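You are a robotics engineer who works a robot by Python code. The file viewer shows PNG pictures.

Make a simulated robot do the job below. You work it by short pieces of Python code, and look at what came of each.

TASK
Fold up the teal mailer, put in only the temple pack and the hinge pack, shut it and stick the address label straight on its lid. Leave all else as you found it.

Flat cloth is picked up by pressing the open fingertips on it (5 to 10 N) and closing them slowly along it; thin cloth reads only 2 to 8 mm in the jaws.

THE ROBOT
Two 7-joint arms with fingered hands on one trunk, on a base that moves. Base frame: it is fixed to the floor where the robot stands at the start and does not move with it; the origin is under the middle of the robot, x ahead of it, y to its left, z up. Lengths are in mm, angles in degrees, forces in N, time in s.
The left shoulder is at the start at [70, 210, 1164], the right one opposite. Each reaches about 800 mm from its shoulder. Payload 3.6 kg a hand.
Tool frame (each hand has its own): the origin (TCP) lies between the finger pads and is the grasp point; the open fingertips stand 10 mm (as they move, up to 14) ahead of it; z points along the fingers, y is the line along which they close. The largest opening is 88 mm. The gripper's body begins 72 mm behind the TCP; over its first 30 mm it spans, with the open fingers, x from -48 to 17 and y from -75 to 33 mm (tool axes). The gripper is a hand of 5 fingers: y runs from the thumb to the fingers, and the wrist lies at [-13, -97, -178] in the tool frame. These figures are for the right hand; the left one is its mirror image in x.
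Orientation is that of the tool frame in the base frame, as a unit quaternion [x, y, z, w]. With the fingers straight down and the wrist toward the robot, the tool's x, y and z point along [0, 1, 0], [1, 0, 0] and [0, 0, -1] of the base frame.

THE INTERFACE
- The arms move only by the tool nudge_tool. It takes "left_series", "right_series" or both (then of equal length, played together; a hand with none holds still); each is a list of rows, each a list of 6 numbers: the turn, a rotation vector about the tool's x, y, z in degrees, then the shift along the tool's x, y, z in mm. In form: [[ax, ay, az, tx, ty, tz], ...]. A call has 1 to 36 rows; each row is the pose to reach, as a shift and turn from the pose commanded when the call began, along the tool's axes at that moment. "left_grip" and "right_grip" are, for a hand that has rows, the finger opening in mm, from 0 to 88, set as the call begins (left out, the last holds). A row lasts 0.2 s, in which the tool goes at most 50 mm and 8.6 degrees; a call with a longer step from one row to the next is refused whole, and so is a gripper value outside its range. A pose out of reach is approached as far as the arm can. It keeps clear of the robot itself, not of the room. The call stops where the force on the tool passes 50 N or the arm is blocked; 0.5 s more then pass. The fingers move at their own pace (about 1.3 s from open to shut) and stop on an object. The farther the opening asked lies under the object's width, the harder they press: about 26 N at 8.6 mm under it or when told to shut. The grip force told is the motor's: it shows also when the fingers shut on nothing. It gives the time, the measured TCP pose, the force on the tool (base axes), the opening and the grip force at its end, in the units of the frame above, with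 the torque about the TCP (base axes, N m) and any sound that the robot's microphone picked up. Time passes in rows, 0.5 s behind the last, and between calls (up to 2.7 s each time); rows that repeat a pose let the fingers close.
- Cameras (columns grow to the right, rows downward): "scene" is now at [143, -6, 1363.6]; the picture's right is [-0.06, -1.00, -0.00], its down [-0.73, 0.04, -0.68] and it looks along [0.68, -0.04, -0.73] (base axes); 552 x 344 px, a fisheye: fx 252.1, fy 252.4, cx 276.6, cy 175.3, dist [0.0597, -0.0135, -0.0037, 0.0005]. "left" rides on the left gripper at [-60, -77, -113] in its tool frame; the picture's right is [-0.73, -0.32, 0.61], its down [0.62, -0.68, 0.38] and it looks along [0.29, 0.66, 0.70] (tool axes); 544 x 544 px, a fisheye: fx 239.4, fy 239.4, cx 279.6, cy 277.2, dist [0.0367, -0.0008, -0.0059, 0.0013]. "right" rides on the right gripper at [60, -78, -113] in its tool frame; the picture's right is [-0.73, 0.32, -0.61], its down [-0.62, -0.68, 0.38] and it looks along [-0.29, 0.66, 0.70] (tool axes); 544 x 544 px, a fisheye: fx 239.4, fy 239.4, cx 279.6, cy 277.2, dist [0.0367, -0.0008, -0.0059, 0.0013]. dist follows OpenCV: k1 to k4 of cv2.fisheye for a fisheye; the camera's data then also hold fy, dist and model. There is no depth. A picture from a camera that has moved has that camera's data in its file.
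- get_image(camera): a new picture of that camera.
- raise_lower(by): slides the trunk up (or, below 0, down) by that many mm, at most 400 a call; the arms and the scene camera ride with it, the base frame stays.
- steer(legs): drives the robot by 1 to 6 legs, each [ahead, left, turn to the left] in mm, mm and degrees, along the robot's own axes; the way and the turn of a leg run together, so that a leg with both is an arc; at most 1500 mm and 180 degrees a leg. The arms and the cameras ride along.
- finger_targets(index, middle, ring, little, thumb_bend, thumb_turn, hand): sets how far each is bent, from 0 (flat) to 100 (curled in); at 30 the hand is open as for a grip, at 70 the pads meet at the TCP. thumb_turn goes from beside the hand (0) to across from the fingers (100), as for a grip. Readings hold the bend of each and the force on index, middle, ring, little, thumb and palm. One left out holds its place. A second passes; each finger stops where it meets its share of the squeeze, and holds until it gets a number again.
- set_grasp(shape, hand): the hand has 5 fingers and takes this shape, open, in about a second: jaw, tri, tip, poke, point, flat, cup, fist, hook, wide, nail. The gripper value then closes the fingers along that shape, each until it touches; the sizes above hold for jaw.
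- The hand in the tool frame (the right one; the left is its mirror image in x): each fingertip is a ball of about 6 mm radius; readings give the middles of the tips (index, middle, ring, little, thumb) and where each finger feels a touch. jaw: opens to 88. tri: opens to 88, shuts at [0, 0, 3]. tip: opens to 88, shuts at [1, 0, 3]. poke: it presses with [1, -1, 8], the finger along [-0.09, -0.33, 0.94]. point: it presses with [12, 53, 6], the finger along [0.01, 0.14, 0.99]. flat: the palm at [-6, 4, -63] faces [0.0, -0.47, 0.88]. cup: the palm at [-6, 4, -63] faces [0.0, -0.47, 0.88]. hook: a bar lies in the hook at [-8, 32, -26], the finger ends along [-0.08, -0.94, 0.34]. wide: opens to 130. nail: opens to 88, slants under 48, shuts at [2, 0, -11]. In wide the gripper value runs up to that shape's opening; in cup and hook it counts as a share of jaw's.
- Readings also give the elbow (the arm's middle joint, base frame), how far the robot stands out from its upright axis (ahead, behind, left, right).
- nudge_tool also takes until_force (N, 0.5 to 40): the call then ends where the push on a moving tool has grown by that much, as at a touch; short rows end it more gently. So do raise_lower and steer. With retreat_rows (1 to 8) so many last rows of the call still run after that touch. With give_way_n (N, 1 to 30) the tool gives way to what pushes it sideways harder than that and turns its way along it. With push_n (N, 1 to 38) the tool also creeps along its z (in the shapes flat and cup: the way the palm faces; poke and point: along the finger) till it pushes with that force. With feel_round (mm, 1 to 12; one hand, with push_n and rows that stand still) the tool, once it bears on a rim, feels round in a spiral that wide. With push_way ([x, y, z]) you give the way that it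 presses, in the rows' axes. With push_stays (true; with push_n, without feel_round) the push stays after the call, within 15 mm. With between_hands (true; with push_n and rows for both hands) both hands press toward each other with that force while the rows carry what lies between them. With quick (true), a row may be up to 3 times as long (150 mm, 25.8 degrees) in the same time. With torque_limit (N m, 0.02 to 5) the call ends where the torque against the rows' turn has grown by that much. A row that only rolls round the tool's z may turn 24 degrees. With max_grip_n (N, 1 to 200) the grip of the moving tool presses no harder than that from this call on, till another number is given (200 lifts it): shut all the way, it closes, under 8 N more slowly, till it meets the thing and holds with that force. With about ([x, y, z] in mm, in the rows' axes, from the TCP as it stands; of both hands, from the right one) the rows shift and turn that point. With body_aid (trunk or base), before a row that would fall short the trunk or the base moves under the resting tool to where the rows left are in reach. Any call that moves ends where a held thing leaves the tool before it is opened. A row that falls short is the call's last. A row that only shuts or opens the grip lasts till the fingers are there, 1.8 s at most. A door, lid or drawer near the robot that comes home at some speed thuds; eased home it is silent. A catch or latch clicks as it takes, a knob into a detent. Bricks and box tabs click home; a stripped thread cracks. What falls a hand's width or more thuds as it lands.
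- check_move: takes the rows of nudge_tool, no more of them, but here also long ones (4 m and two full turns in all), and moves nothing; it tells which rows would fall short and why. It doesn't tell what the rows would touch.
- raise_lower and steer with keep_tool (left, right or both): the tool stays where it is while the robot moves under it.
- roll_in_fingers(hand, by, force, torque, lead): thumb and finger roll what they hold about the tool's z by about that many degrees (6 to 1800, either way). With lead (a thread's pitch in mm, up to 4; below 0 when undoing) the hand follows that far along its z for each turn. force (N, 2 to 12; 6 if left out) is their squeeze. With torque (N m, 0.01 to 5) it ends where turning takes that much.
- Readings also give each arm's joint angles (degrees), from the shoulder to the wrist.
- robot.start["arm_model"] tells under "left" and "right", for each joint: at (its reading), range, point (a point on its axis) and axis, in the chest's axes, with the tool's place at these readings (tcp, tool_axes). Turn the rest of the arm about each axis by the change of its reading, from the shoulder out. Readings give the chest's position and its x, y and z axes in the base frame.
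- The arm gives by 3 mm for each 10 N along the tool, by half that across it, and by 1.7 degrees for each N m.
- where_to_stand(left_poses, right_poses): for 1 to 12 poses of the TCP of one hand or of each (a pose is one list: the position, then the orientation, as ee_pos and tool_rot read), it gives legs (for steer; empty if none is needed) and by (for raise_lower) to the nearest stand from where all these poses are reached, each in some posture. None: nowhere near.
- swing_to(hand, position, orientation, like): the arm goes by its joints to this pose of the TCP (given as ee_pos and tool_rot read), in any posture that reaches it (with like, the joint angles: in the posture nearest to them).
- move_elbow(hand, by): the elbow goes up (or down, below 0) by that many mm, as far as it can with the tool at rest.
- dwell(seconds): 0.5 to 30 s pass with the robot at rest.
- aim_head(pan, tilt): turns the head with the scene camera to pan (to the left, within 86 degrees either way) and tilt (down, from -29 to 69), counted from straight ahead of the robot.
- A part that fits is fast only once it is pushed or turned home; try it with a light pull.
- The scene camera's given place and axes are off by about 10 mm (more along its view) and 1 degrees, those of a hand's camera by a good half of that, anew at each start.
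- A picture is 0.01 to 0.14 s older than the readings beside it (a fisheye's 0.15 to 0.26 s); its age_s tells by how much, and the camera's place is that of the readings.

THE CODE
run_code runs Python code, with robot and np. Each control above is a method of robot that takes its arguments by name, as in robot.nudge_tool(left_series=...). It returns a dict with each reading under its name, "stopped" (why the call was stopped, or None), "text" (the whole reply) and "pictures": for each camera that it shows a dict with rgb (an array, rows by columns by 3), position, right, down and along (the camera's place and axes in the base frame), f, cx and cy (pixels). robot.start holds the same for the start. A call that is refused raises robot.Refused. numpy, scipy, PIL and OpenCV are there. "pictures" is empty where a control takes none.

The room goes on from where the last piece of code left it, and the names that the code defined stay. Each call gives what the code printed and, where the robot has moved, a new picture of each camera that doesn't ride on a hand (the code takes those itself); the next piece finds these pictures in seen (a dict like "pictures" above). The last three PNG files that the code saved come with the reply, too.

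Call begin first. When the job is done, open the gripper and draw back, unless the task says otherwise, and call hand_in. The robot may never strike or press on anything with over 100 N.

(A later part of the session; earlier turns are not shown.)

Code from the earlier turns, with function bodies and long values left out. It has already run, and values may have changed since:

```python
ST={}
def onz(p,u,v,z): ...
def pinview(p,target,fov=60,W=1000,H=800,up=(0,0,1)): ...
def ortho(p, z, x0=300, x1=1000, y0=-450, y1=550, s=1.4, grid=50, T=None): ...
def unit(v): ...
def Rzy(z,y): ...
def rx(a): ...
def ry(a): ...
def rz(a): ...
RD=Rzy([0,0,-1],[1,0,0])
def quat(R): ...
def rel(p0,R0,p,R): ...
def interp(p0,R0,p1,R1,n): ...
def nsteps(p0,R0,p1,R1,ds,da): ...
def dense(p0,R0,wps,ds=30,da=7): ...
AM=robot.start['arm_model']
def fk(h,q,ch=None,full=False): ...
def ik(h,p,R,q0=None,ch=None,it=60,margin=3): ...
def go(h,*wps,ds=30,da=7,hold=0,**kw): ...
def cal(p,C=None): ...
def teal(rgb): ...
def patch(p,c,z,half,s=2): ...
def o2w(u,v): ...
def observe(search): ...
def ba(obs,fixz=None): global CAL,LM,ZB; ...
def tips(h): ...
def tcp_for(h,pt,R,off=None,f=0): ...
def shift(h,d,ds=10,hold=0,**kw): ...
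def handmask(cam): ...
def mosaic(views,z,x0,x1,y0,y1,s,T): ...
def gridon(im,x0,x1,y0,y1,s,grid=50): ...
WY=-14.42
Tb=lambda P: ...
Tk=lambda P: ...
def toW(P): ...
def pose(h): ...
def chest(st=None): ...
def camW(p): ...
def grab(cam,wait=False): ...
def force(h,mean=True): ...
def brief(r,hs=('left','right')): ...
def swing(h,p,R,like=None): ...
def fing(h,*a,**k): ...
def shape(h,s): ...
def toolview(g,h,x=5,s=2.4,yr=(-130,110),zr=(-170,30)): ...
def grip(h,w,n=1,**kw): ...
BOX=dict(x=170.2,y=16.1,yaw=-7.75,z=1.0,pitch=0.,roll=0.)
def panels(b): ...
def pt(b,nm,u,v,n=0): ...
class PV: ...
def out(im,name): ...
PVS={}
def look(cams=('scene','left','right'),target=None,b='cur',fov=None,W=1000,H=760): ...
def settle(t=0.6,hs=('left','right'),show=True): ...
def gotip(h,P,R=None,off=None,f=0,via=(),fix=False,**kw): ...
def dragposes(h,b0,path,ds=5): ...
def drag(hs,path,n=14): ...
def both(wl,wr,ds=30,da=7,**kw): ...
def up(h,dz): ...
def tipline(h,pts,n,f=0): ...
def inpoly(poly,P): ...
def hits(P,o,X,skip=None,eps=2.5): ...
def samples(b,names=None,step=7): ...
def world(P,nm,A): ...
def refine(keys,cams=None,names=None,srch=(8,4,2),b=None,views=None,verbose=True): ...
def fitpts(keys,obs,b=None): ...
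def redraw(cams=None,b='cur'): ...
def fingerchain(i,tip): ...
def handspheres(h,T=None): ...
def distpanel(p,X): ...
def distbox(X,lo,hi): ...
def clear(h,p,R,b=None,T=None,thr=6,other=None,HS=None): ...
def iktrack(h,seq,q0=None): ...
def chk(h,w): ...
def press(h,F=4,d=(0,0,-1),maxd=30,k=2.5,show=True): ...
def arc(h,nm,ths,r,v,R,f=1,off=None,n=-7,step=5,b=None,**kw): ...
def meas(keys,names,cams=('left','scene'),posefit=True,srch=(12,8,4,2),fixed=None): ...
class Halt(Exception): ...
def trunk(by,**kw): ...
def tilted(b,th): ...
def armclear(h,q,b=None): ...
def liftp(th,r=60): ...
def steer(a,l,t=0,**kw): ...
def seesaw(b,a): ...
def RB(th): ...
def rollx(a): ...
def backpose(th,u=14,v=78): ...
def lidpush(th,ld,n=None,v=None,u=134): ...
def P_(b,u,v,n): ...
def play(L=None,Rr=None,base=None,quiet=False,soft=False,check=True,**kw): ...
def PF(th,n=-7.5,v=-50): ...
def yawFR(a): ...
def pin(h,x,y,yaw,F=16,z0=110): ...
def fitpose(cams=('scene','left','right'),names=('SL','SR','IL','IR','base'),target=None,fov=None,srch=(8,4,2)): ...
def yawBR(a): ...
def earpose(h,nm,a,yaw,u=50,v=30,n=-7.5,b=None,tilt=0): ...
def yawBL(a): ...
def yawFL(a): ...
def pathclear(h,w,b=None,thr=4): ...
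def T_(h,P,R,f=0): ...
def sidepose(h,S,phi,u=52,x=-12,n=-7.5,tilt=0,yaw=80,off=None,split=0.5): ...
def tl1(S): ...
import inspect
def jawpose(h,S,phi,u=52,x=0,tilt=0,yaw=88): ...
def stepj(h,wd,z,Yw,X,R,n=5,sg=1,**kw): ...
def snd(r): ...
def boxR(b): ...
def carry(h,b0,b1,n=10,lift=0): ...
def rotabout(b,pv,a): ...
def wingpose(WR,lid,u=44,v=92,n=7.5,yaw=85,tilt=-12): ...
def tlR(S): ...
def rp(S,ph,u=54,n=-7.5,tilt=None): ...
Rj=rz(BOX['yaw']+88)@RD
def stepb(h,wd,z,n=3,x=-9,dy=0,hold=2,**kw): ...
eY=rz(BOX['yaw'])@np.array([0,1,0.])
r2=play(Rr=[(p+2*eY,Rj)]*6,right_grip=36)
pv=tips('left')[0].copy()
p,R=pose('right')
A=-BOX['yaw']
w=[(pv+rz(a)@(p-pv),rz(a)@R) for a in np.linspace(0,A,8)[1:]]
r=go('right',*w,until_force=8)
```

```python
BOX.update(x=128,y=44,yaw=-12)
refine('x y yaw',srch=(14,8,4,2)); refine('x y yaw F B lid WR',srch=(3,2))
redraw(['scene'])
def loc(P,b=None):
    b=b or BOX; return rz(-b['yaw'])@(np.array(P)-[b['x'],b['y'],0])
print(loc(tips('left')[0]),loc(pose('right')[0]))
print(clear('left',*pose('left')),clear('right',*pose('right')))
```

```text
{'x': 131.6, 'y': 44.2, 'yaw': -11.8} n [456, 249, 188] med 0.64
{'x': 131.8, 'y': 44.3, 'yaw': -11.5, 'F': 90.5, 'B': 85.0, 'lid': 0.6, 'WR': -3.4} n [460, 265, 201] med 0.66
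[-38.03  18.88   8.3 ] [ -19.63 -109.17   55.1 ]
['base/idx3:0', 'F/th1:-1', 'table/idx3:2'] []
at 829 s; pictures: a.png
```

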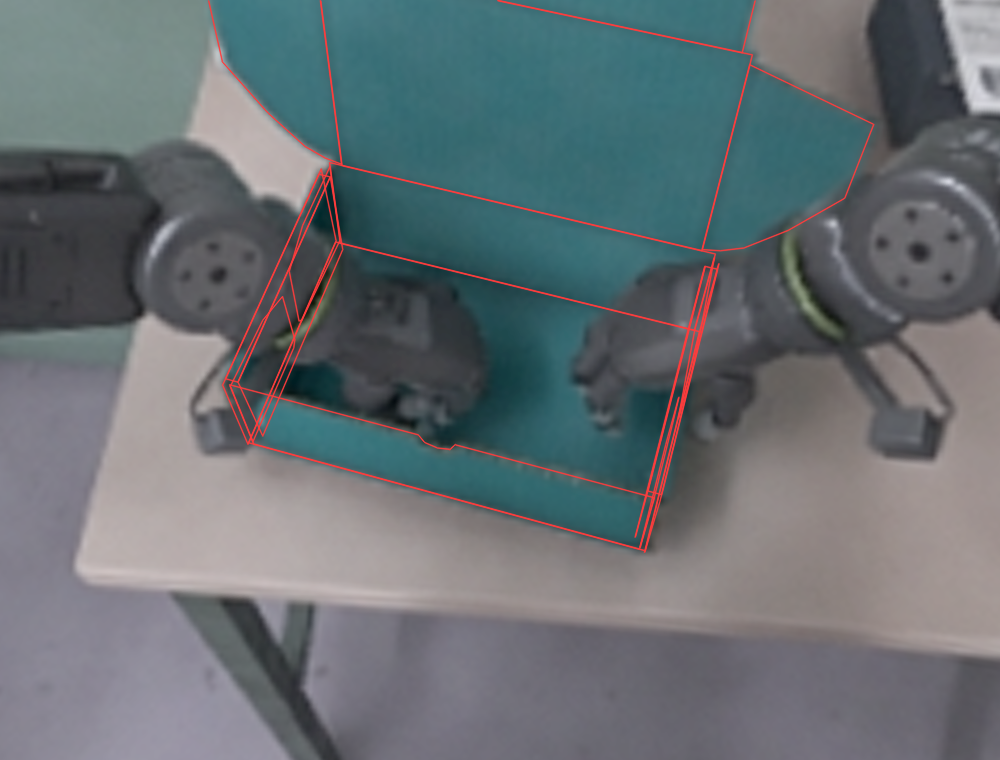

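```python
p,R=pose('left')
w=[(p+[14,0,12],R),(p+[14,0,110],R),(pt(BOX,'base',-12,115,125),rz(-86)@RD)]
pathclear('left',w)
go('left',*w,quiet=True)
shape('left','jaw'); grip('left',36,6)
go('left',(pt(BOX,'base',-12,115,56),rz(-90)@RD),quiet=True,until_force=6)
go('right',(pt(BOX,'base',-12,-115,56),rz(86)@RD),quiet=True,until_force=6)
look(cams=('left','right'),target=pt(BOX,'base',0,0,20),fov=90)
p1,R1=pose('left'); p2,R2=pose('right')
r=play(L=[(p1,R1)]*8,Rr=[(p2,R2)]*8,left_grip=0,right_grip=0,max_grip_n=7)
b1=dict(BOX,x=135,y=-5,yaw=0)
wl=[(p,R1) for p,R in carry('left',BOX,b1,12)]; wr=[(p,R2) for p,R in carry('right',BOX,b1,12)]
r=play(L=wl,Rr=wr,until_force=10)
p1,R1=pose('left'); p2,R2=pose('right')
r=play(L=[(p1,R1)]*6,Rr=[(p2,R2)]*6,left_grip=34,right_grip=34)
BOX.update(x=135,y=-5,yaw=0)
```

```text
left path: []  []
t=842.1
 left p=[141.7 157.1  58.6] Fm=[-0.7 -2.1  0.1] w=5.2 ff=[2.5, 2.5, 1.9, 3.1, 6.7, 0.0] q=[65, 46, -92, 86, 109, -48, -66]
 right p=[ 97.6 -66.4  57.3] Fm=[0.8 1.9 0.2] w=4.2 ff=[4.4, 2.6, 2.1, 0.8, 6.6, 0.1] q=[67, 43, -99, 100, 92, -37, -40]
  * left_touch: [[-4.1, 1.3, 2.0], [11.6, 3.6, 3.7], [24.1, 7.6, 1.1], [37.8, 9.6, -10.7], [-0.4, -8.0, 3.2]]
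  * right_touch: [[6.5, 5.6, 3.0], [-9.5, 3.3, 3.8], [-21.7, 0.2, 0.9], [-36.0, -0.9, -9.5], [-0.2, -5.4, 1.7]]
t=845.1
 left p=[124.3 106.7  58.2] F=[ 1.8 -3.8 -0.3] w=5.5 ff=[5.1, 2.8, 0.7, 0.0, 4.9, 0.0] q=[67, 42, -96, 92, 103, -43, -54]
 right p=[ 123.5 -119.9   58.3] F=[-1.7  4.5  1.6] w=3.2 ff=[0.7, 1.5, 4.4, 6.2, 8.3, 0.0] q=[67, 47, -96, 94, 103, -42, -54]
  * left_touch: [[-4.7, 4.6, 4.2], [8.6, 4.1, 3.1], [22.1, 5.3, 0.0], None, [0.0, -5.8, 2.5]]
  * right_touch: [[4.2, 1.5, 2.9], [-8.8, 2.0, 4.9], [-24.4, 3.8, 1.9], [-35.6, 4.6, -9.3], [-0.1, -7.5, 3.6]]
t=848.5
 left p=[124.6 107.9  59.1] Fm=[ 0.2 -0.1 -0.1] w=32.1 ff=[0.0, 0.0, 0.1, 0.0, 0.0, 0.0] q=[67, 42, -96, 92, 102, -43, -54]
 right p=[ 123.5 -119.9   58.7] Fm=[-0.2  0.4  0.1] w=33.5 ff=[0.0, 0.1, 0.1, 0.0, 0.0, 0.1] q=[67, 47, -96, 94, 103, -42, -55]
at 848 s; pictures: scene, a.png, b.png
```

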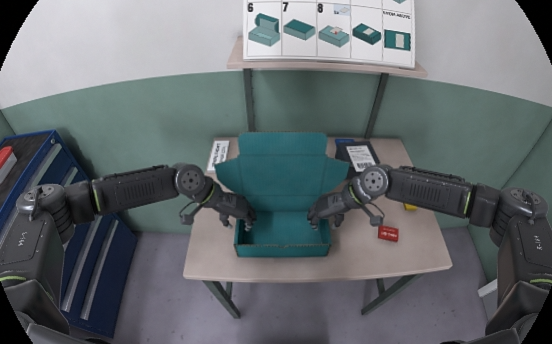

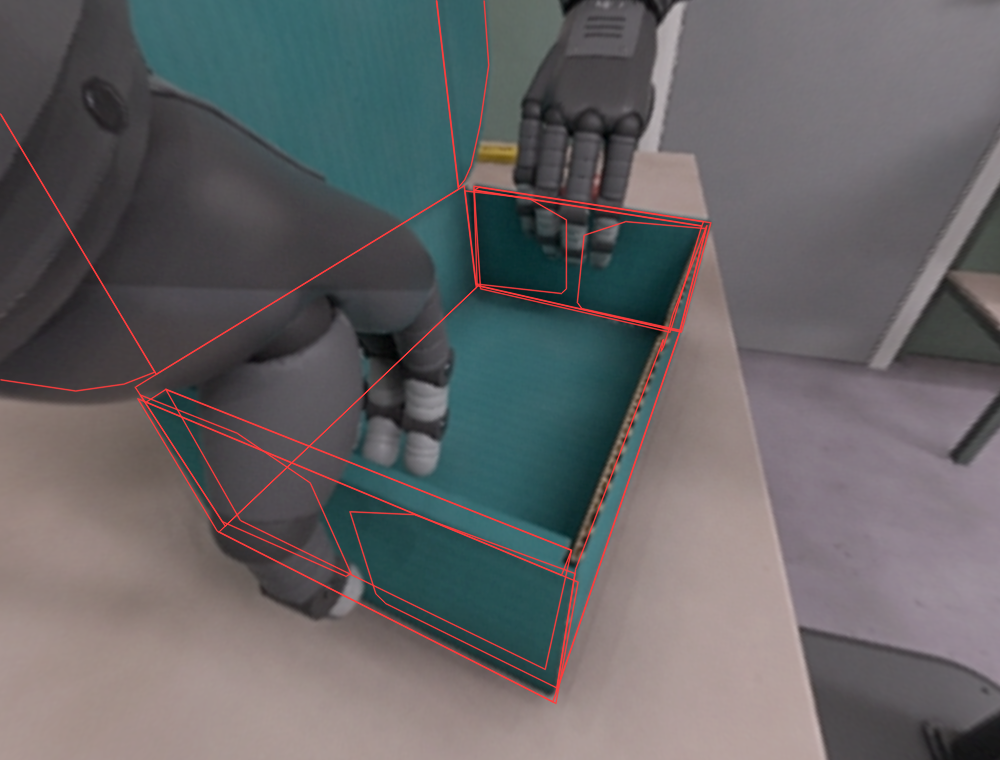

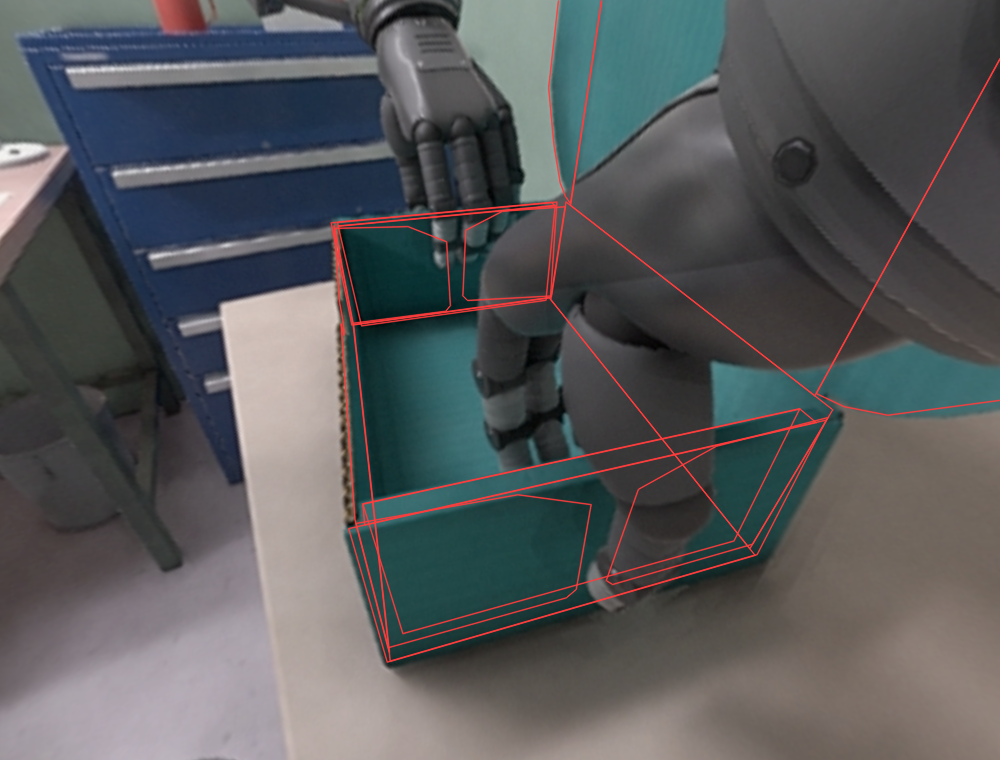

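```python
wl=[up('left',70)]; wr=[up('right',70)]
both(wl,wr)
settle(0.6,show=False)
look(target=pt(BOX,'base',0,0,40),fov={'scene':45,'left':90,'right':90})
refine('x y yaw',srch=(8,4,2)); refine('x y yaw F B lid WR WL SL SR tuck',srch=(3,2))
gl,gr=PVS['left'].g,PVS['right'].g
a=PV(gl,pt(BOX,'base',0,-110,15),36,1000,500); b=PV(gr,pt(BOX,'base',0,110,15),36,1000,500)
print([k for k in dir(a) if not k.startswith('_')])
redraw(['scene'])
```

```text
t=849.7
 left p=[122.8 107.  130. ] F=[ 0.3 -0.3  0. ] w=32.1 ff=[0.0, 0.0, 0.1, 0.0, 0.0, 0.0] q=[73, 46, -92, 100, 102, -49, -47]
 right p=[ 120.3 -119.5  127.7] F=[-0.4  0.4 -0.3] w=33.3 ff=[0.0, 0.0, 0.0, 0.1, 0.0, 0.0] q=[73, 52, -93, 102, 102, -47, -46]
{'x': 134.3, 'y': -6.8, 'yaw': 0.2} n [459, 325, 321] med 0.61
{'x': 134.0, 'y': -6.6, 'yaw': 0.2, 'F': 92.2, 'B': 83.8, 'lid': 2.8, 'WR': -4.8, 'WL': 1.9, 'SL': 89.9, 'SR': 89.3, 'tuck': -0.2} n [454, 324, 317] med 0.5
['H', 'R', 'W', 'draw', 'f', 'g', 'im', 'o', 'onz', 'raw', 'uv']
at 850 s; pictures: scene, b.png, c.png, a.png
```

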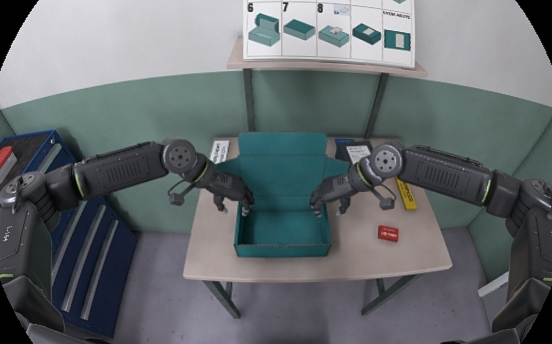

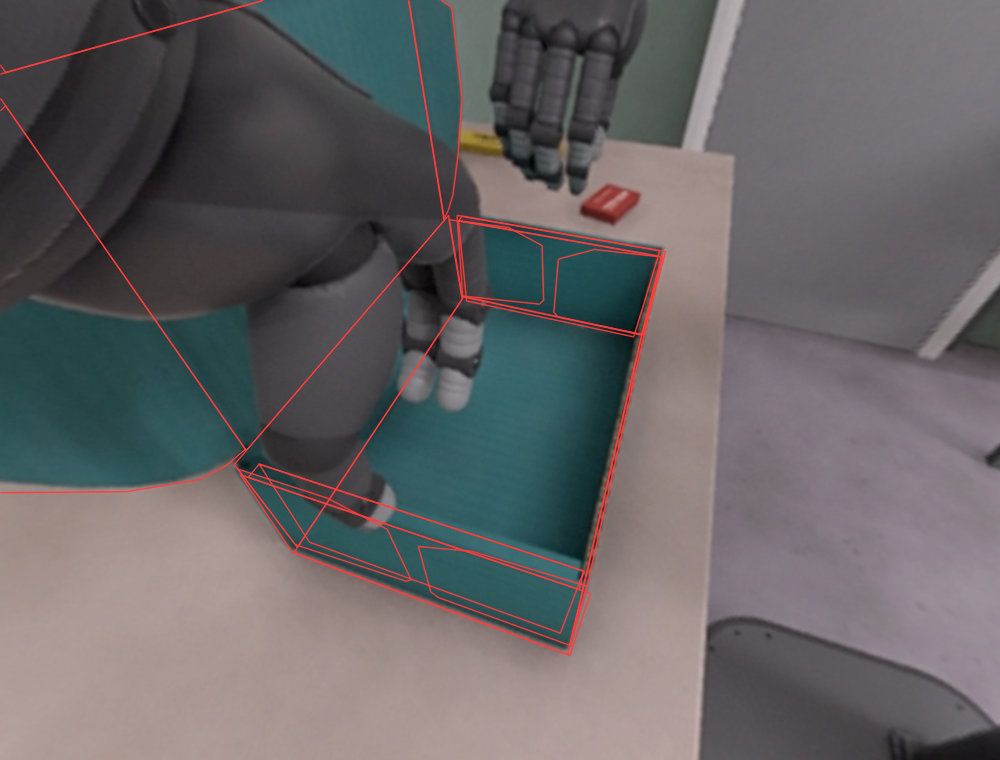

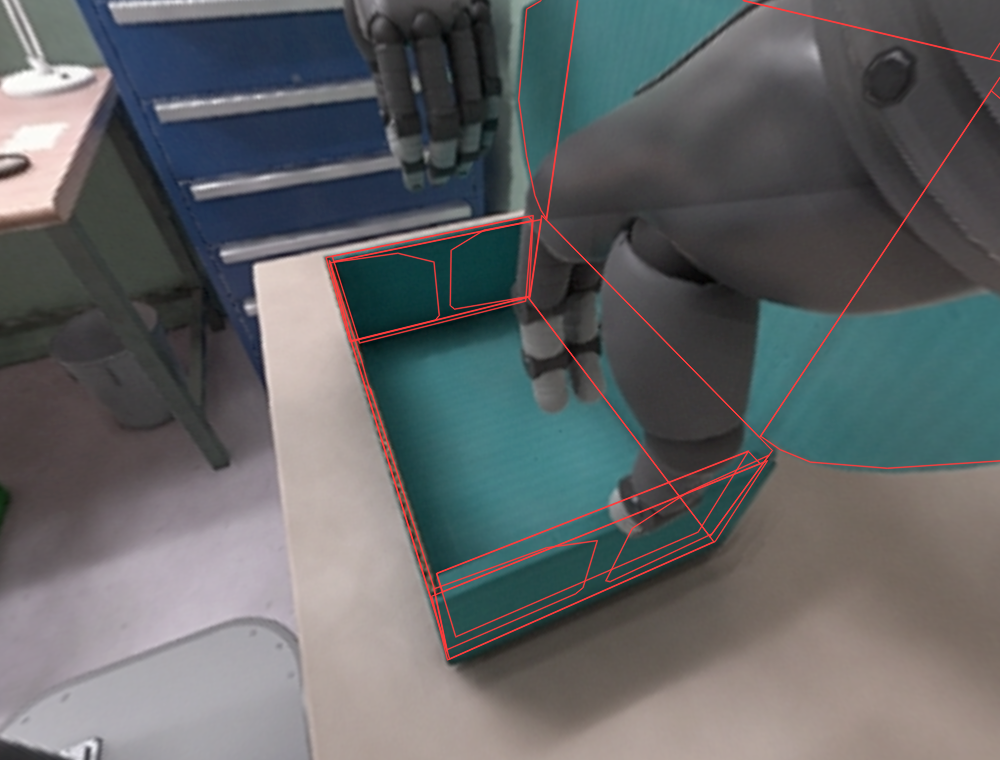

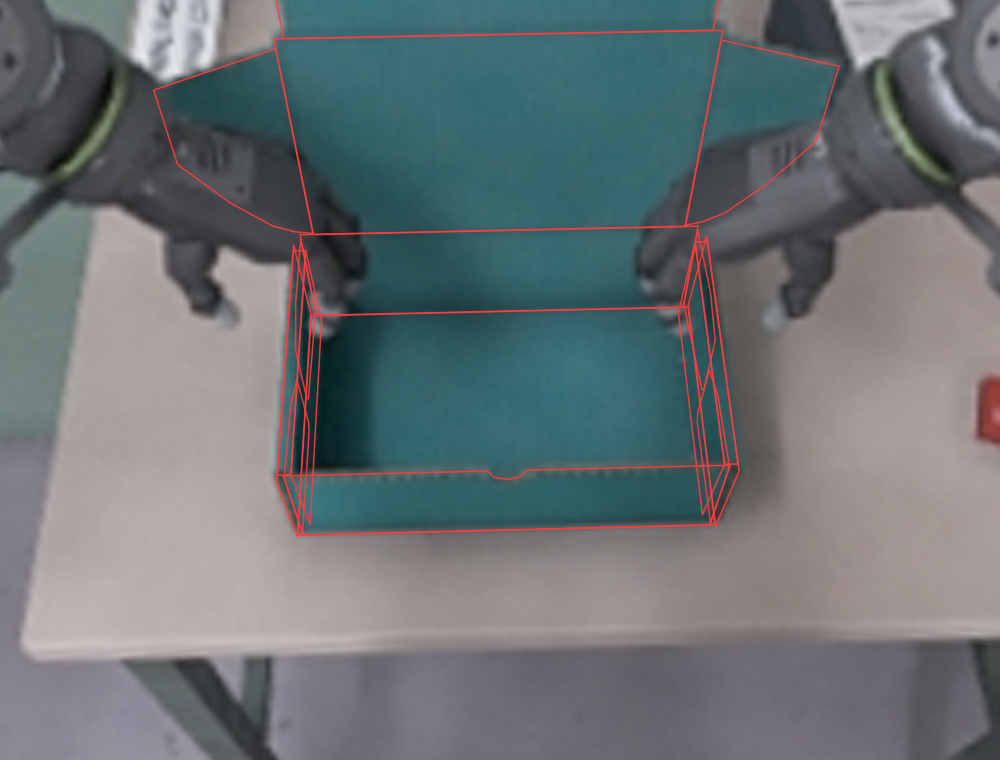

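```python
from PIL import Image
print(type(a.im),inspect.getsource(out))
def bright(im,g=0.6):
    x=np.asarray(im).astype(float)/255; return (np.clip(x,0,1)**g*255).astype(np.uint8)
Image.fromarray(np.vstack([bright(a.im),bright(b.im)])).save('a.png')
```

```text
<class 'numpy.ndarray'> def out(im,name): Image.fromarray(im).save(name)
at 850 s; pictures: a.png
```

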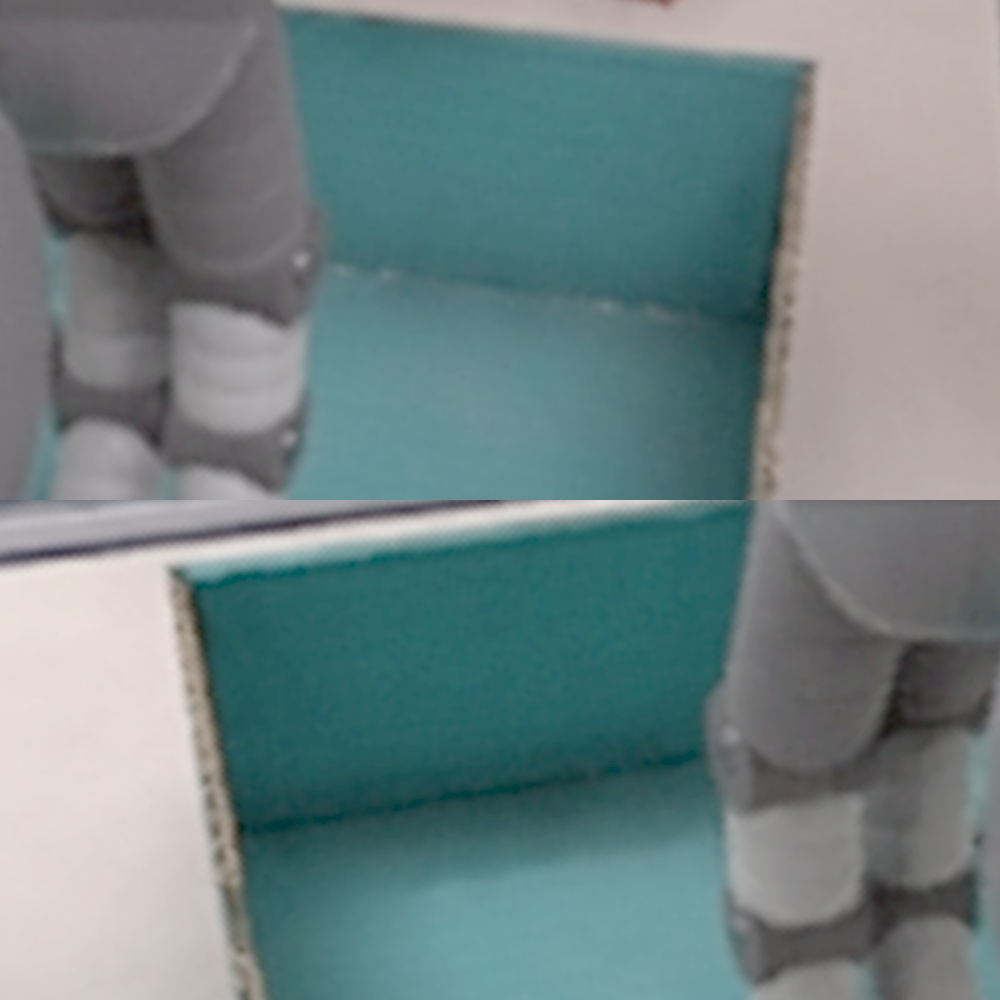

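```python
print(AM['right']['range'])
poses={'temple':(np.array([276,-422,8.]),rz(90)@RD),'templeup':(np.array([276,-422,130.]),rz(90)@RD),'hinge':(np.array([122,-322,8.]),rz(73)@RD),
'putT':(np.array([156,-6,10.]),rz(0)@RD),'putTup':(np.array([150,-6,130.]),rz(0)@RD),'putH':(np.array([104,10,10.]),rz(80)@RD)}
q0=[60,50,-90,95,100,-45,-60]
for c in((-300,-120,400),(-270,-150,380),(-270,-200,400),(-300,-200,360),(-250,-250,420)):
    ch=(np.array(c,float),np.eye(3)); print(c)
    for k,(p,R) in poses.items():
        q,e,ea=ik('right',p,R,q0=q0,ch=ch); wr=p+R@np.array([-13,-97,-178.]); sh=np.array(c)+[68,-210,0]
        print('   ',k,np.round(q),round(e,1),round(ea,1),'d',round(np.linalg.norm(wr-sh)))
```

```text
[[-66.0, 170.0], [-23.0, 147.0], [-147.0, 147.0], [2.0, 144.0], [-164.0, 164.0], [-81.0, 81.0], [-172.0, 172.0]]
(-300, -120, 400)
    temple [  64.   32.  -74.   28.  116.  -78. -105.] 0.0 0.0 d 594
    templeup [ 79.  45. -89.  52. 125. -78. -90.] 0.0 0.0 d 562
    hinge [ 46.  63. -75. 105.  90. -41. -44.] 0.0 0.0 d 410
    putT [  74.   -3. -113.   86.   36.  -76.  108.] 0.0 0.0 d 476
    putTup [ 102.   -6. -118.   99.   60.  -71.  116.] 0.0 0.0 d 432
    putH [ 55.  12. -88.  90.  57. -48.  -1.] 0.0 0.0 d 462
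(-270, -150, 380)
    temple [ 62.  44. -77.  58. 116. -69. -90.] 0.0 0.0 d 551
    templeup [ 80.  52. -87.  71. 122. -73. -79.] 0.0 0.0 d 521
    hinge [ 48.  64. -78. 115.  81. -40. -30.] 0.0 0.0 d 369
    putT [  80.  -10. -117.   88.   43.  -77.  115.] 0.0 0.0 d 470
    putTup [ 107.  -12. -117.   99.   66.  -72.  120.] 0.0 0.0 d 432
    putH [ 58.   8. -90.  94.  53. -51.   8.] 0.0 0.0 d 450
(-270, -200, 400)
    temple [ 59.  40. -75.  60. 111. -65. -85.] 0.0 0.0 d 547
    templeup [ 76.  48. -84.  74. 118. -69. -73.] 0.0 0.0 d 511
    hinge [ 47.  56. -81. 114.  70. -40. -20.] 0.0 0.0 d 375
    putT [ 18. -20. -55.  76. -26. -78.  57.] 8.1 4.5 d 516
    putTup [ 100.  -20. -115.   86.   65.  -75.  115.] 0.0 0.0 d 476
    putH [ 54.  -1. -89.  82.  51. -50.   5.] 0.0 0.0 d 490
(-300, -200, 360)
    temple [ 66.  37. -78.  53. 114. -70. -85.] 0.0 0.0 d 560
    templeup [ 83.  43. -87.  65. 122. -74. -75.] 0.0 0.0 d 535
    hinge [ 55.  55. -80. 112.  77. -44. -21.] 0.0 0.0 d 380
    putT [  77.  -17. -110.   72.   45.  -76.  104.] 0.0 0.0 d 517
    putTup [ 105.  -18. -113.   83.   70.  -73.  108.] 0.0 0.0 d 487
    putH [ 62.  -2. -89.  81.  60. -50.   4.] 0.0 0.0 d 494
(-250, -250, 420)
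    temple [ 55.  38. -75.  67. 105. -60. -77.] 0.0 0.0 d 529
    templeup [ 71.  47. -82.  82. 111. -63. -64.] 0.0 0.0 d 488
    hinge [ 44.  48. -82. 114.  56. -41.  -8.] 0.0 0.0 d 373
    putT [ 53. -20. -98.  64.  19. -78.  96.] 9.4 4.4 d 554
    putTup [  86.  -20. -108.   81.   52.  -78.  110.] 12.9 5.8 d 512
    putH [ 49. -11. -88.  71.  47. -49.   4.] 0.0 0.0 d 521
at 850 s; pictures: none, as the robot has not moved
```

```python
wl=[(np.array([100,150,150.]),rz(-85)@RD),(np.array([10,330,200.]),rz(-65)@RD)]
wr=[(np.array([100,-160,150.]),rz(85)@RD),(np.array([40,-200,190.]),rz(75)@RD)]
pathclear('left',wl); pathclear('right',wr)
both(wl,wr)
print(ST['stands out'],ST['robot x, y, heading'],WY)
g=grab('scene'); out(g['rgb'].repeat(2,0).repeat(2,1),'a.png')
```

```text
left path: []  []
right path: []  []
t=852.7
 left p=[  9.4 330.8 198.5] F=[-0.4  0.3 -0.6] w=32.1 ff=[0.0, 0.0, 0.1, 0.0, 0.0, 0.0] q=[73, 98, -89, 124, 113, -49, -52]
 right p=[  44.  -200.5  189.9] F=[-0.1 -0.1  0. ] w=33.3 ff=[0.1, 0.0, 0.0, 0.0, 0.0, 0.0] q=[76, 78, -91, 126, 100, -48, -36]
[442.0, 267.0, 581.0, 570.0] [118.2, 299.6, -14.3] -14.42
at 853 s; pictures: scene, a.png
```

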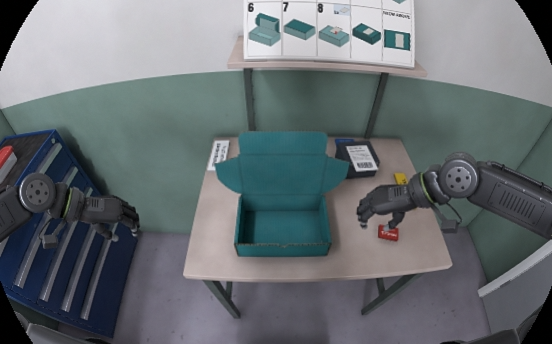

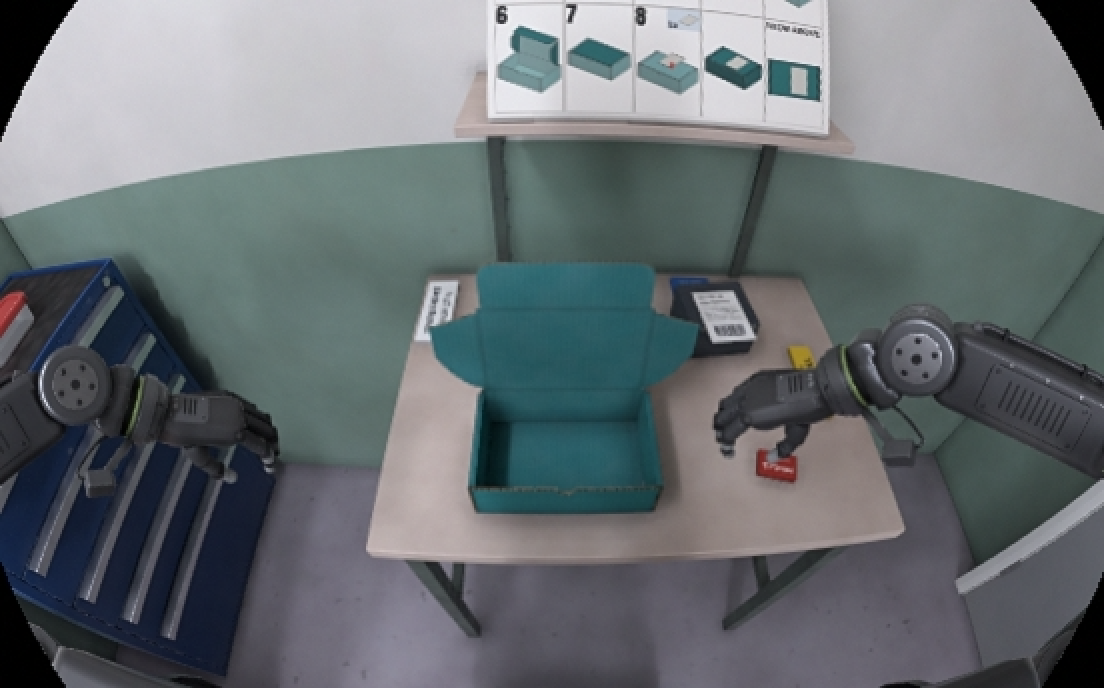

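```python
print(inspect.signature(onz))
for uv in ((480,296),(468,228),(363,313),(237,316),(380,293),(140,232)):
    print(uv,np.round(onz(g,np.array(uv,float),-820.5)))
```

```text
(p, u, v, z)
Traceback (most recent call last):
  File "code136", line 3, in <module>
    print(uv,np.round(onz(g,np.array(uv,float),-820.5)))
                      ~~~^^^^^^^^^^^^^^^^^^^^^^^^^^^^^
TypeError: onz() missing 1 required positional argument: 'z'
at 853 s; pictures: none, as the robot has not moved
```

```python
for uv in ((480,296),(468,228),(363,313),(237,316),(380,293),(140,232)):
    print(uv,np.round(onz(g,*uv,-820.5)))
```

```text
(480, 296) [   11. -1336.  -820.]
(468, 228) [  538. -1451.  -820.]
(363, 313) [  40. -478. -820.]
(237, 316) [  41.  228. -820.]
(380, 293) [ 149. -601. -820.]
(140, 232) [ 545.  969. -820.]
at 853 s; pictures: none, as the robot has not moved
```

```python
steer(0,-135); steer(62,0)
trunk(-45)
print(pose('left')[0],pose('right')[0])
look(cams=('scene',),target=pt(BOX,'base',0,0,60),fov=55)
refine('x y yaw',cams=['scene'],srch=(14,8,4))
redraw(['scene'])
```

```text
chest [-341.08 -125.7   445.6 ] [84.1, 164.4, -14.5] None
chest [-281.61 -125.27  445.7 ] [145.6, 149.1, -14.2] None
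chest [-279.42 -126.98  400.8 ] None
[ 70.86 195.71 152.4 ] [ 103.02 -336.13  145.  ]
{'x': 136.0, 'y': -5.7, 'yaw': 0.0} n [601] med 0.48
at 858 s; pictures: scene, a.png
```

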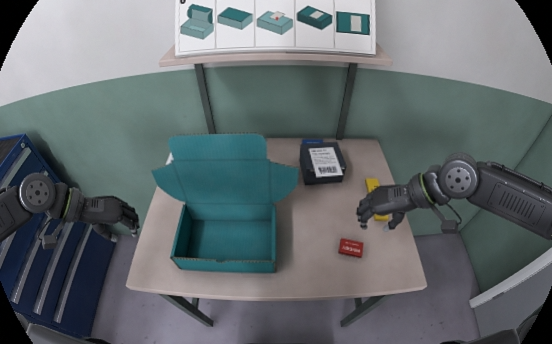

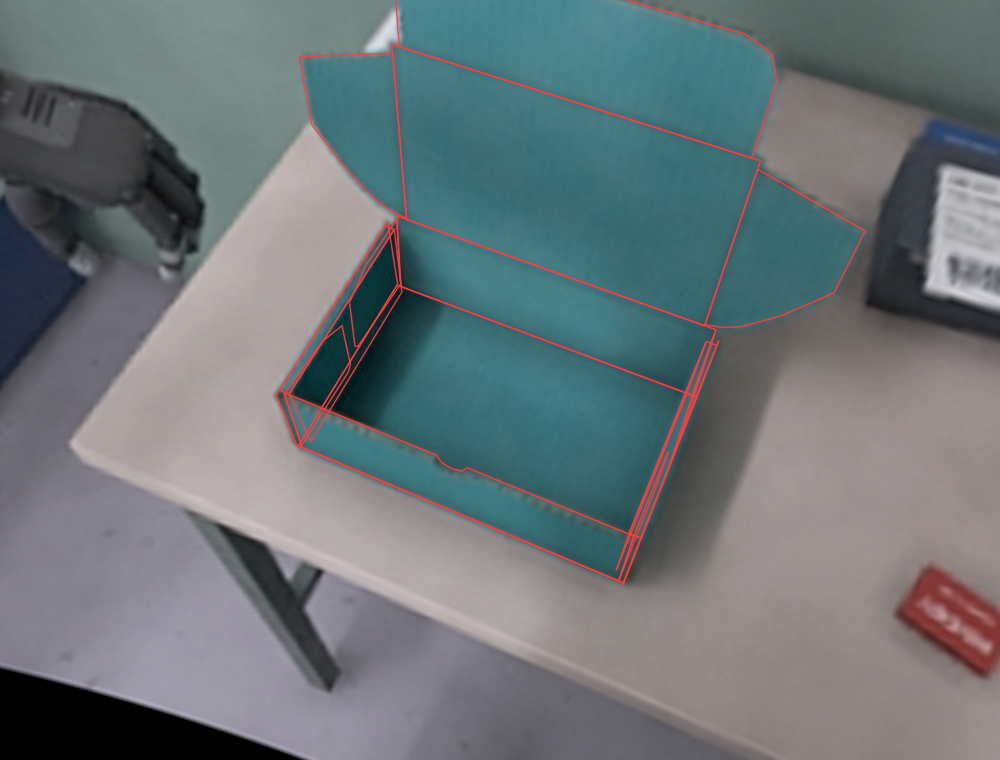

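```python
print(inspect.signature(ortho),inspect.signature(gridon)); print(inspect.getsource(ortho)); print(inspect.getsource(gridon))
gs0=grab('scene')
go('right',(np.array([270,-420,100.]),rz(88)@RD),hold=2)
grip('right',70,6)
g1=grab('right',wait=True)
out(PV(g1,np.array([230,-380,10.]),100,1000,760).im,'a.png')
```

```text
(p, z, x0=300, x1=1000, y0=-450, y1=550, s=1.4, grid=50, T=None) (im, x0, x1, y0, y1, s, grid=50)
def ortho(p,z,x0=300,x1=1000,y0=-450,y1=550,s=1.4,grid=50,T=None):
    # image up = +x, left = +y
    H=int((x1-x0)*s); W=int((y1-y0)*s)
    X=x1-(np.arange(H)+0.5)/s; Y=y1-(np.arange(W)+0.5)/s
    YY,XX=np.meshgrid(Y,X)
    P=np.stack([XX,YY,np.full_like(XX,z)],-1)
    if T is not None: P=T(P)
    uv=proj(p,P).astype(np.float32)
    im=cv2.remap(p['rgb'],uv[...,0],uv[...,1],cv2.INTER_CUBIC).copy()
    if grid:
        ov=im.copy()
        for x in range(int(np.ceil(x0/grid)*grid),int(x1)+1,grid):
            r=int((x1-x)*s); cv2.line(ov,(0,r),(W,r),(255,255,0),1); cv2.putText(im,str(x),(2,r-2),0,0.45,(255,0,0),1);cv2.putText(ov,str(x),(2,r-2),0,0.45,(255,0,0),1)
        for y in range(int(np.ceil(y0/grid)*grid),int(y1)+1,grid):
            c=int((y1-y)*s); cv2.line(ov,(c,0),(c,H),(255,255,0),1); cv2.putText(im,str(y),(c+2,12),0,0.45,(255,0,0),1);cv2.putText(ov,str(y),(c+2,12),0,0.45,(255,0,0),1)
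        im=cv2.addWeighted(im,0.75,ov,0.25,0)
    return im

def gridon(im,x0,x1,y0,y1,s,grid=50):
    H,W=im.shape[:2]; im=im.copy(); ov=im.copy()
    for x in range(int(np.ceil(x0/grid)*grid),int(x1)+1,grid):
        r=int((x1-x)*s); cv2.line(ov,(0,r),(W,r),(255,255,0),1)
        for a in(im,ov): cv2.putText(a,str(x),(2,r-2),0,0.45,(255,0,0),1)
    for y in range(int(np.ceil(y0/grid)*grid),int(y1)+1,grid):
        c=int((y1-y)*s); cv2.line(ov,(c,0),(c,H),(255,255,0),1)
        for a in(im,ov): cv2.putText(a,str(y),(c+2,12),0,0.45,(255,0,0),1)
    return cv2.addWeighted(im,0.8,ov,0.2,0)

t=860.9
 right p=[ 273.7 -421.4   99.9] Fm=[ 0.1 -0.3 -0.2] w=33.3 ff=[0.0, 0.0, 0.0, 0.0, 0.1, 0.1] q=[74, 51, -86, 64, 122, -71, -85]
at 863 s; pictures: scene, a.png
```

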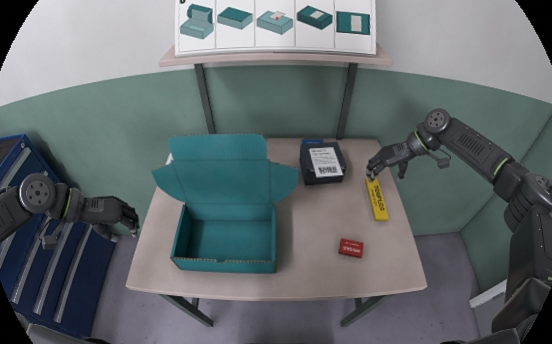

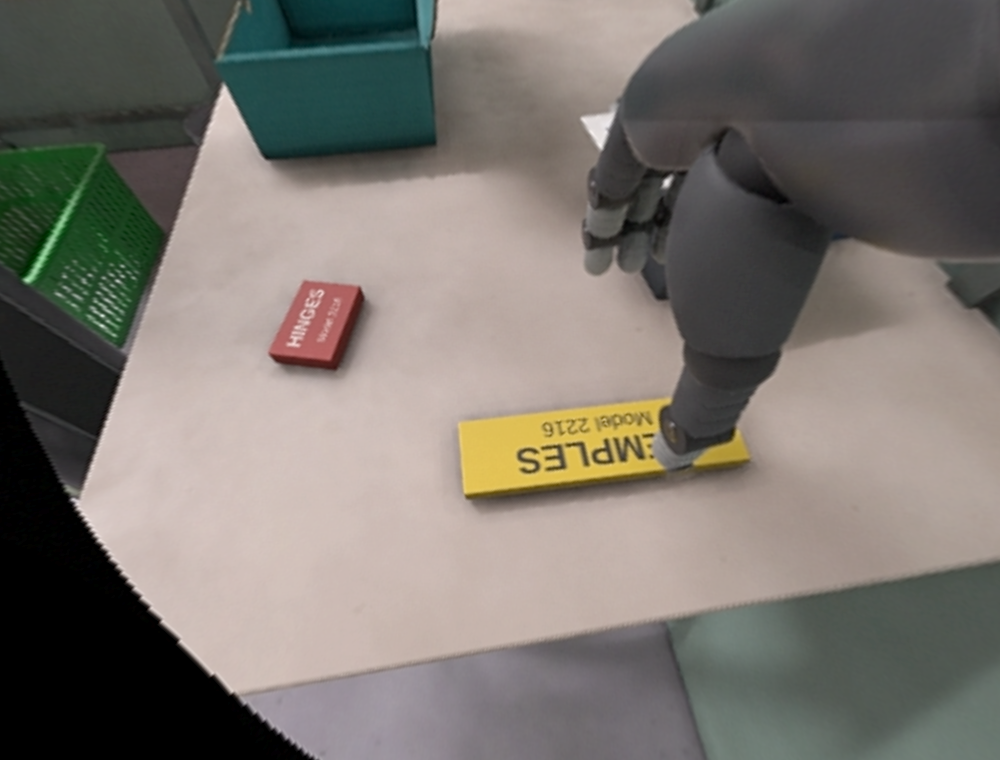

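```python
gs=grab('scene')
v1=PV(g1,np.array([230,-380,10.]),100,1000,760)
for nm,uv in (('T near-left top',(459,420)),('T near-right top',(465,495)),('T near-right bot',(468,500)),('T far-right top',(750,458)),('H1',(303,281)),('H2',(361,286)),('H3',(332,360)),('H4',(269,353)),('H3 bot',(337,369)),('H4 bot',(275,363))):
    print(nm,[np.round(v1.onz(*uv,z),1)[:2].tolist() for z in (0,8,12,16)])
a=ortho(gs,10,70,380,-470,-260,3,grid=20); b=ortho(g1,10,70,380,-470,-260,3,grid=20)
out(np.hstack([a,b]),'a.png')
```

```text
T near-left top [[203.4, -397.2], [203.7, -400.9], [203.9, -402.8], [204.0, -404.6]]
T near-right top [[202.2, -440.7], [202.5, -442.9], [202.7, -443.9], [202.9, -445.0]]
T near-right bot [[203.4, -443.5], [203.7, -445.6], [203.9, -446.6], [204.0, -447.7]]
T far-right top [[359.7, -444.0], [354.3, -446.0], [351.7, -447.0], [349.0, -448.1]]
H1 [[105.4, -273.7], [109.2, -281.9], [111.1, -286.0], [113.0, -290.1]]
H2 [[145.9, -284.6], [148.3, -292.4], [149.5, -296.3], [150.7, -300.2]]
H3 [[128.8, -344.2], [131.8, -349.9], [133.3, -352.7], [134.8, -355.5]]
H4 [[89.1, -332.9], [93.5, -338.9], [95.7, -342.0], [97.9, -345.0]]
H3 bot [[132.2, -351.4], [135.1, -356.8], [136.5, -359.5], [137.9, -362.2]]
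H4 bot [[93.7, -341.2], [98.0, -346.9], [100.1, -349.8], [102.2, -352.7]]
at 863 s; pictures: a.png
```

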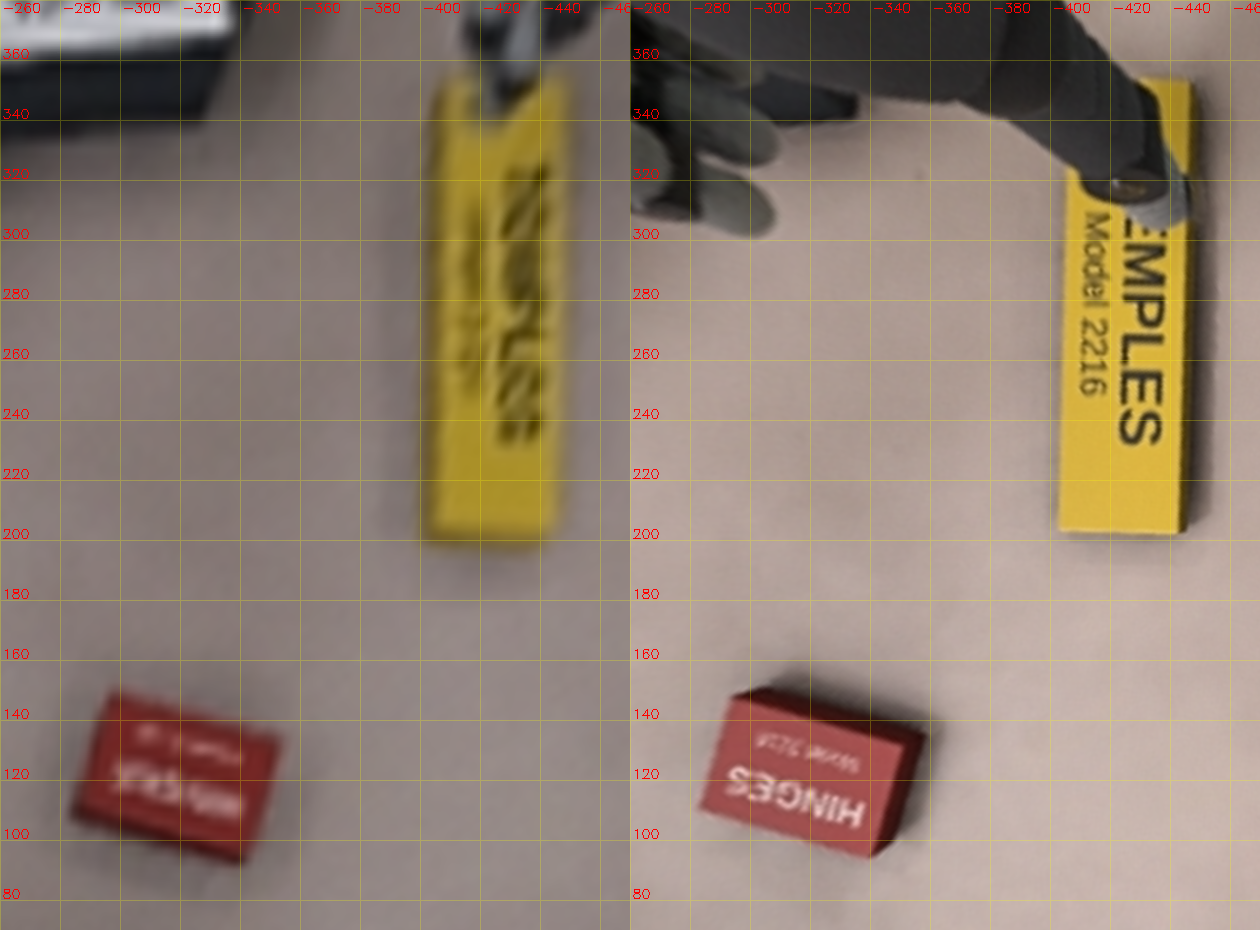

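```python
grip('right',62,4)
Rt=rz(88.8)@RD
go('right',(np.array([275,-424.5,35.]),Rt),quiet=True,hold=1)
print(pose('right')[0])
r=go('right',(np.array([275,-424.5,11.]),Rt),ds=3,until_force=4,hold=1)
print(tips('right'))
g=grab('right'); out(PV(g,np.array([275,-424,10.]),70,1000,760).im,'a.png')
```

```text
[ 274.52 -423.27   36.2 ]
t=867.8
 right p=[ 272.6 -426.2    9.6] F=[-1.1  0.3 -0.1] w=64.2 ff=[0.0, 0.1, 0.0, 0.1, 0.0, 0.1] q=[64, 43, -83, 49, 122, -69, -97]
[[ 268.65 -389.16    6.38]
 [ 283.05 -389.09    6.36]
 [ 295.88 -388.47    9.34]
 [ 308.87 -389.3    20.72]
 [ 271.82 -464.16    6.34]]
at 868 s; pictures: scene, a.png
```

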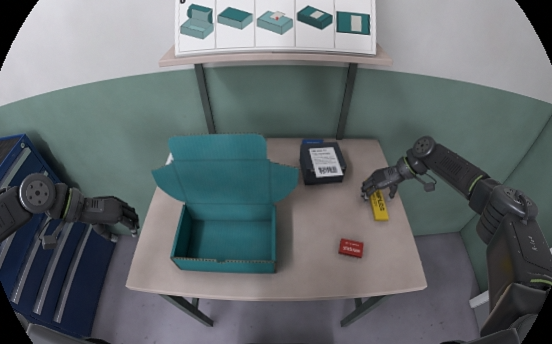

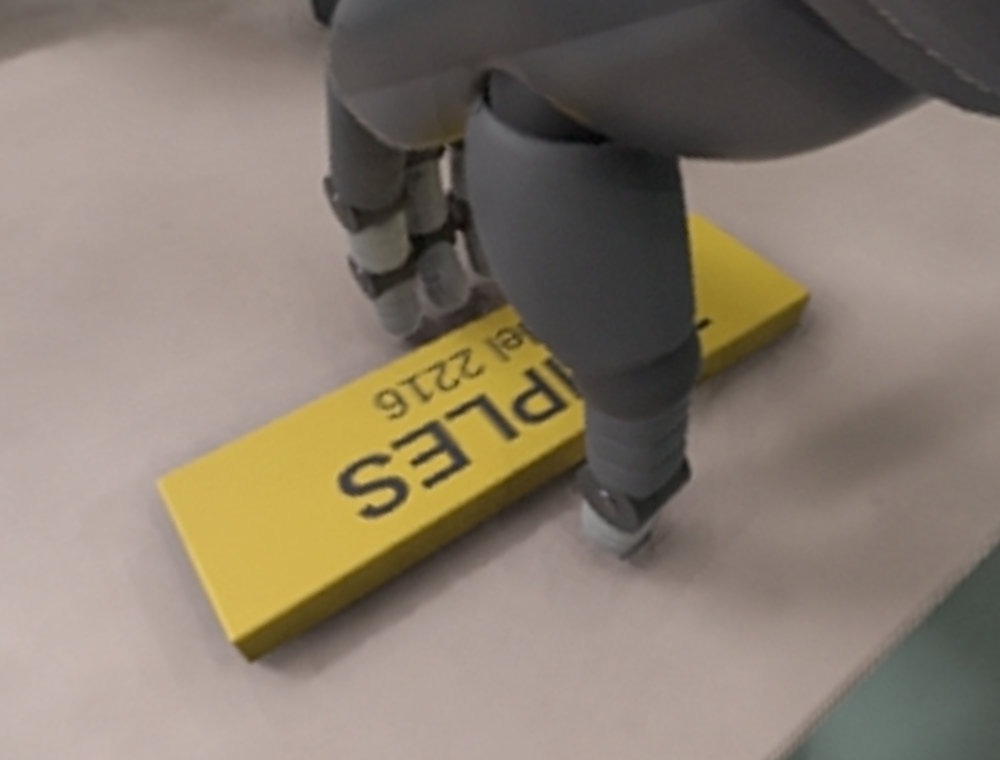

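```python
go('right',(np.array([275,-424.5,10.3]),Rt),quiet=True,hold=1)
grip('right',20,7,max_grip_n=10)
settle(hs=('right',)); print(tips('right'))
r=go('right',up('right',30),ds=6,hold=1)
settle(hs=('right',))
g=grab('right'); out(PV(g,pose('right')[0],70,1000,760).im,'a.png')
```

```text
t=871.4
 right p=[ 274.8 -424.4   10.5] Fm=[-0.   0.1 -0.2] w=33.3 ff=[5.6, 3.3, 1.4, 0.0, 10.2, 0.1] q=[64, 42, -83, 48, 122, -70, -98]
  * right_touch: [[4.7, 16.3, 2.9], [-9.0, 17.4, 2.9], [-23.4, 15.9, -0.5], None, [-0.5, -22.8, 3.9]]
[[ 269.85 -402.77    8.05]
 [ 284.04 -403.53    7.42]
 [ 299.25 -403.91   10.98]
 [ 310.32 -408.45   20.35]
 [ 274.6  -451.83    7.35]]
t=872.9
 right p=[ 275.3 -424.6   39.7] F=[ 0.2  0.4 -0.5] w=33.4 ff=[5.1, 3.5, 1.8, 0.0, 10.6, 0.1] q=[68, 46, -86, 54, 124, -70, -94]
  * right_touch: [[4.8, 16.2, 3.2], [-8.4, 16.6, 2.3], [-22.4, 16.3, 0.3], None, [0.7, -23.3, 3.4]]
t=873.5
 right p=[ 275.2 -424.6   39.8] Fm=[-0.3  0.1 -0.1] w=33.4 ff=[5.0, 3.5, 1.9, 0.0, 10.4, 0.0] q=[68, 46, -86, 54, 124, -70, -94]
  * right_touch: [[5.5, 17.4, 3.2], [-8.6, 15.9, 3.7], [-22.7, 16.3, 0.0], None, [-0.5, -23.1, 3.9]]
at 873 s; pictures: scene, a.png
```

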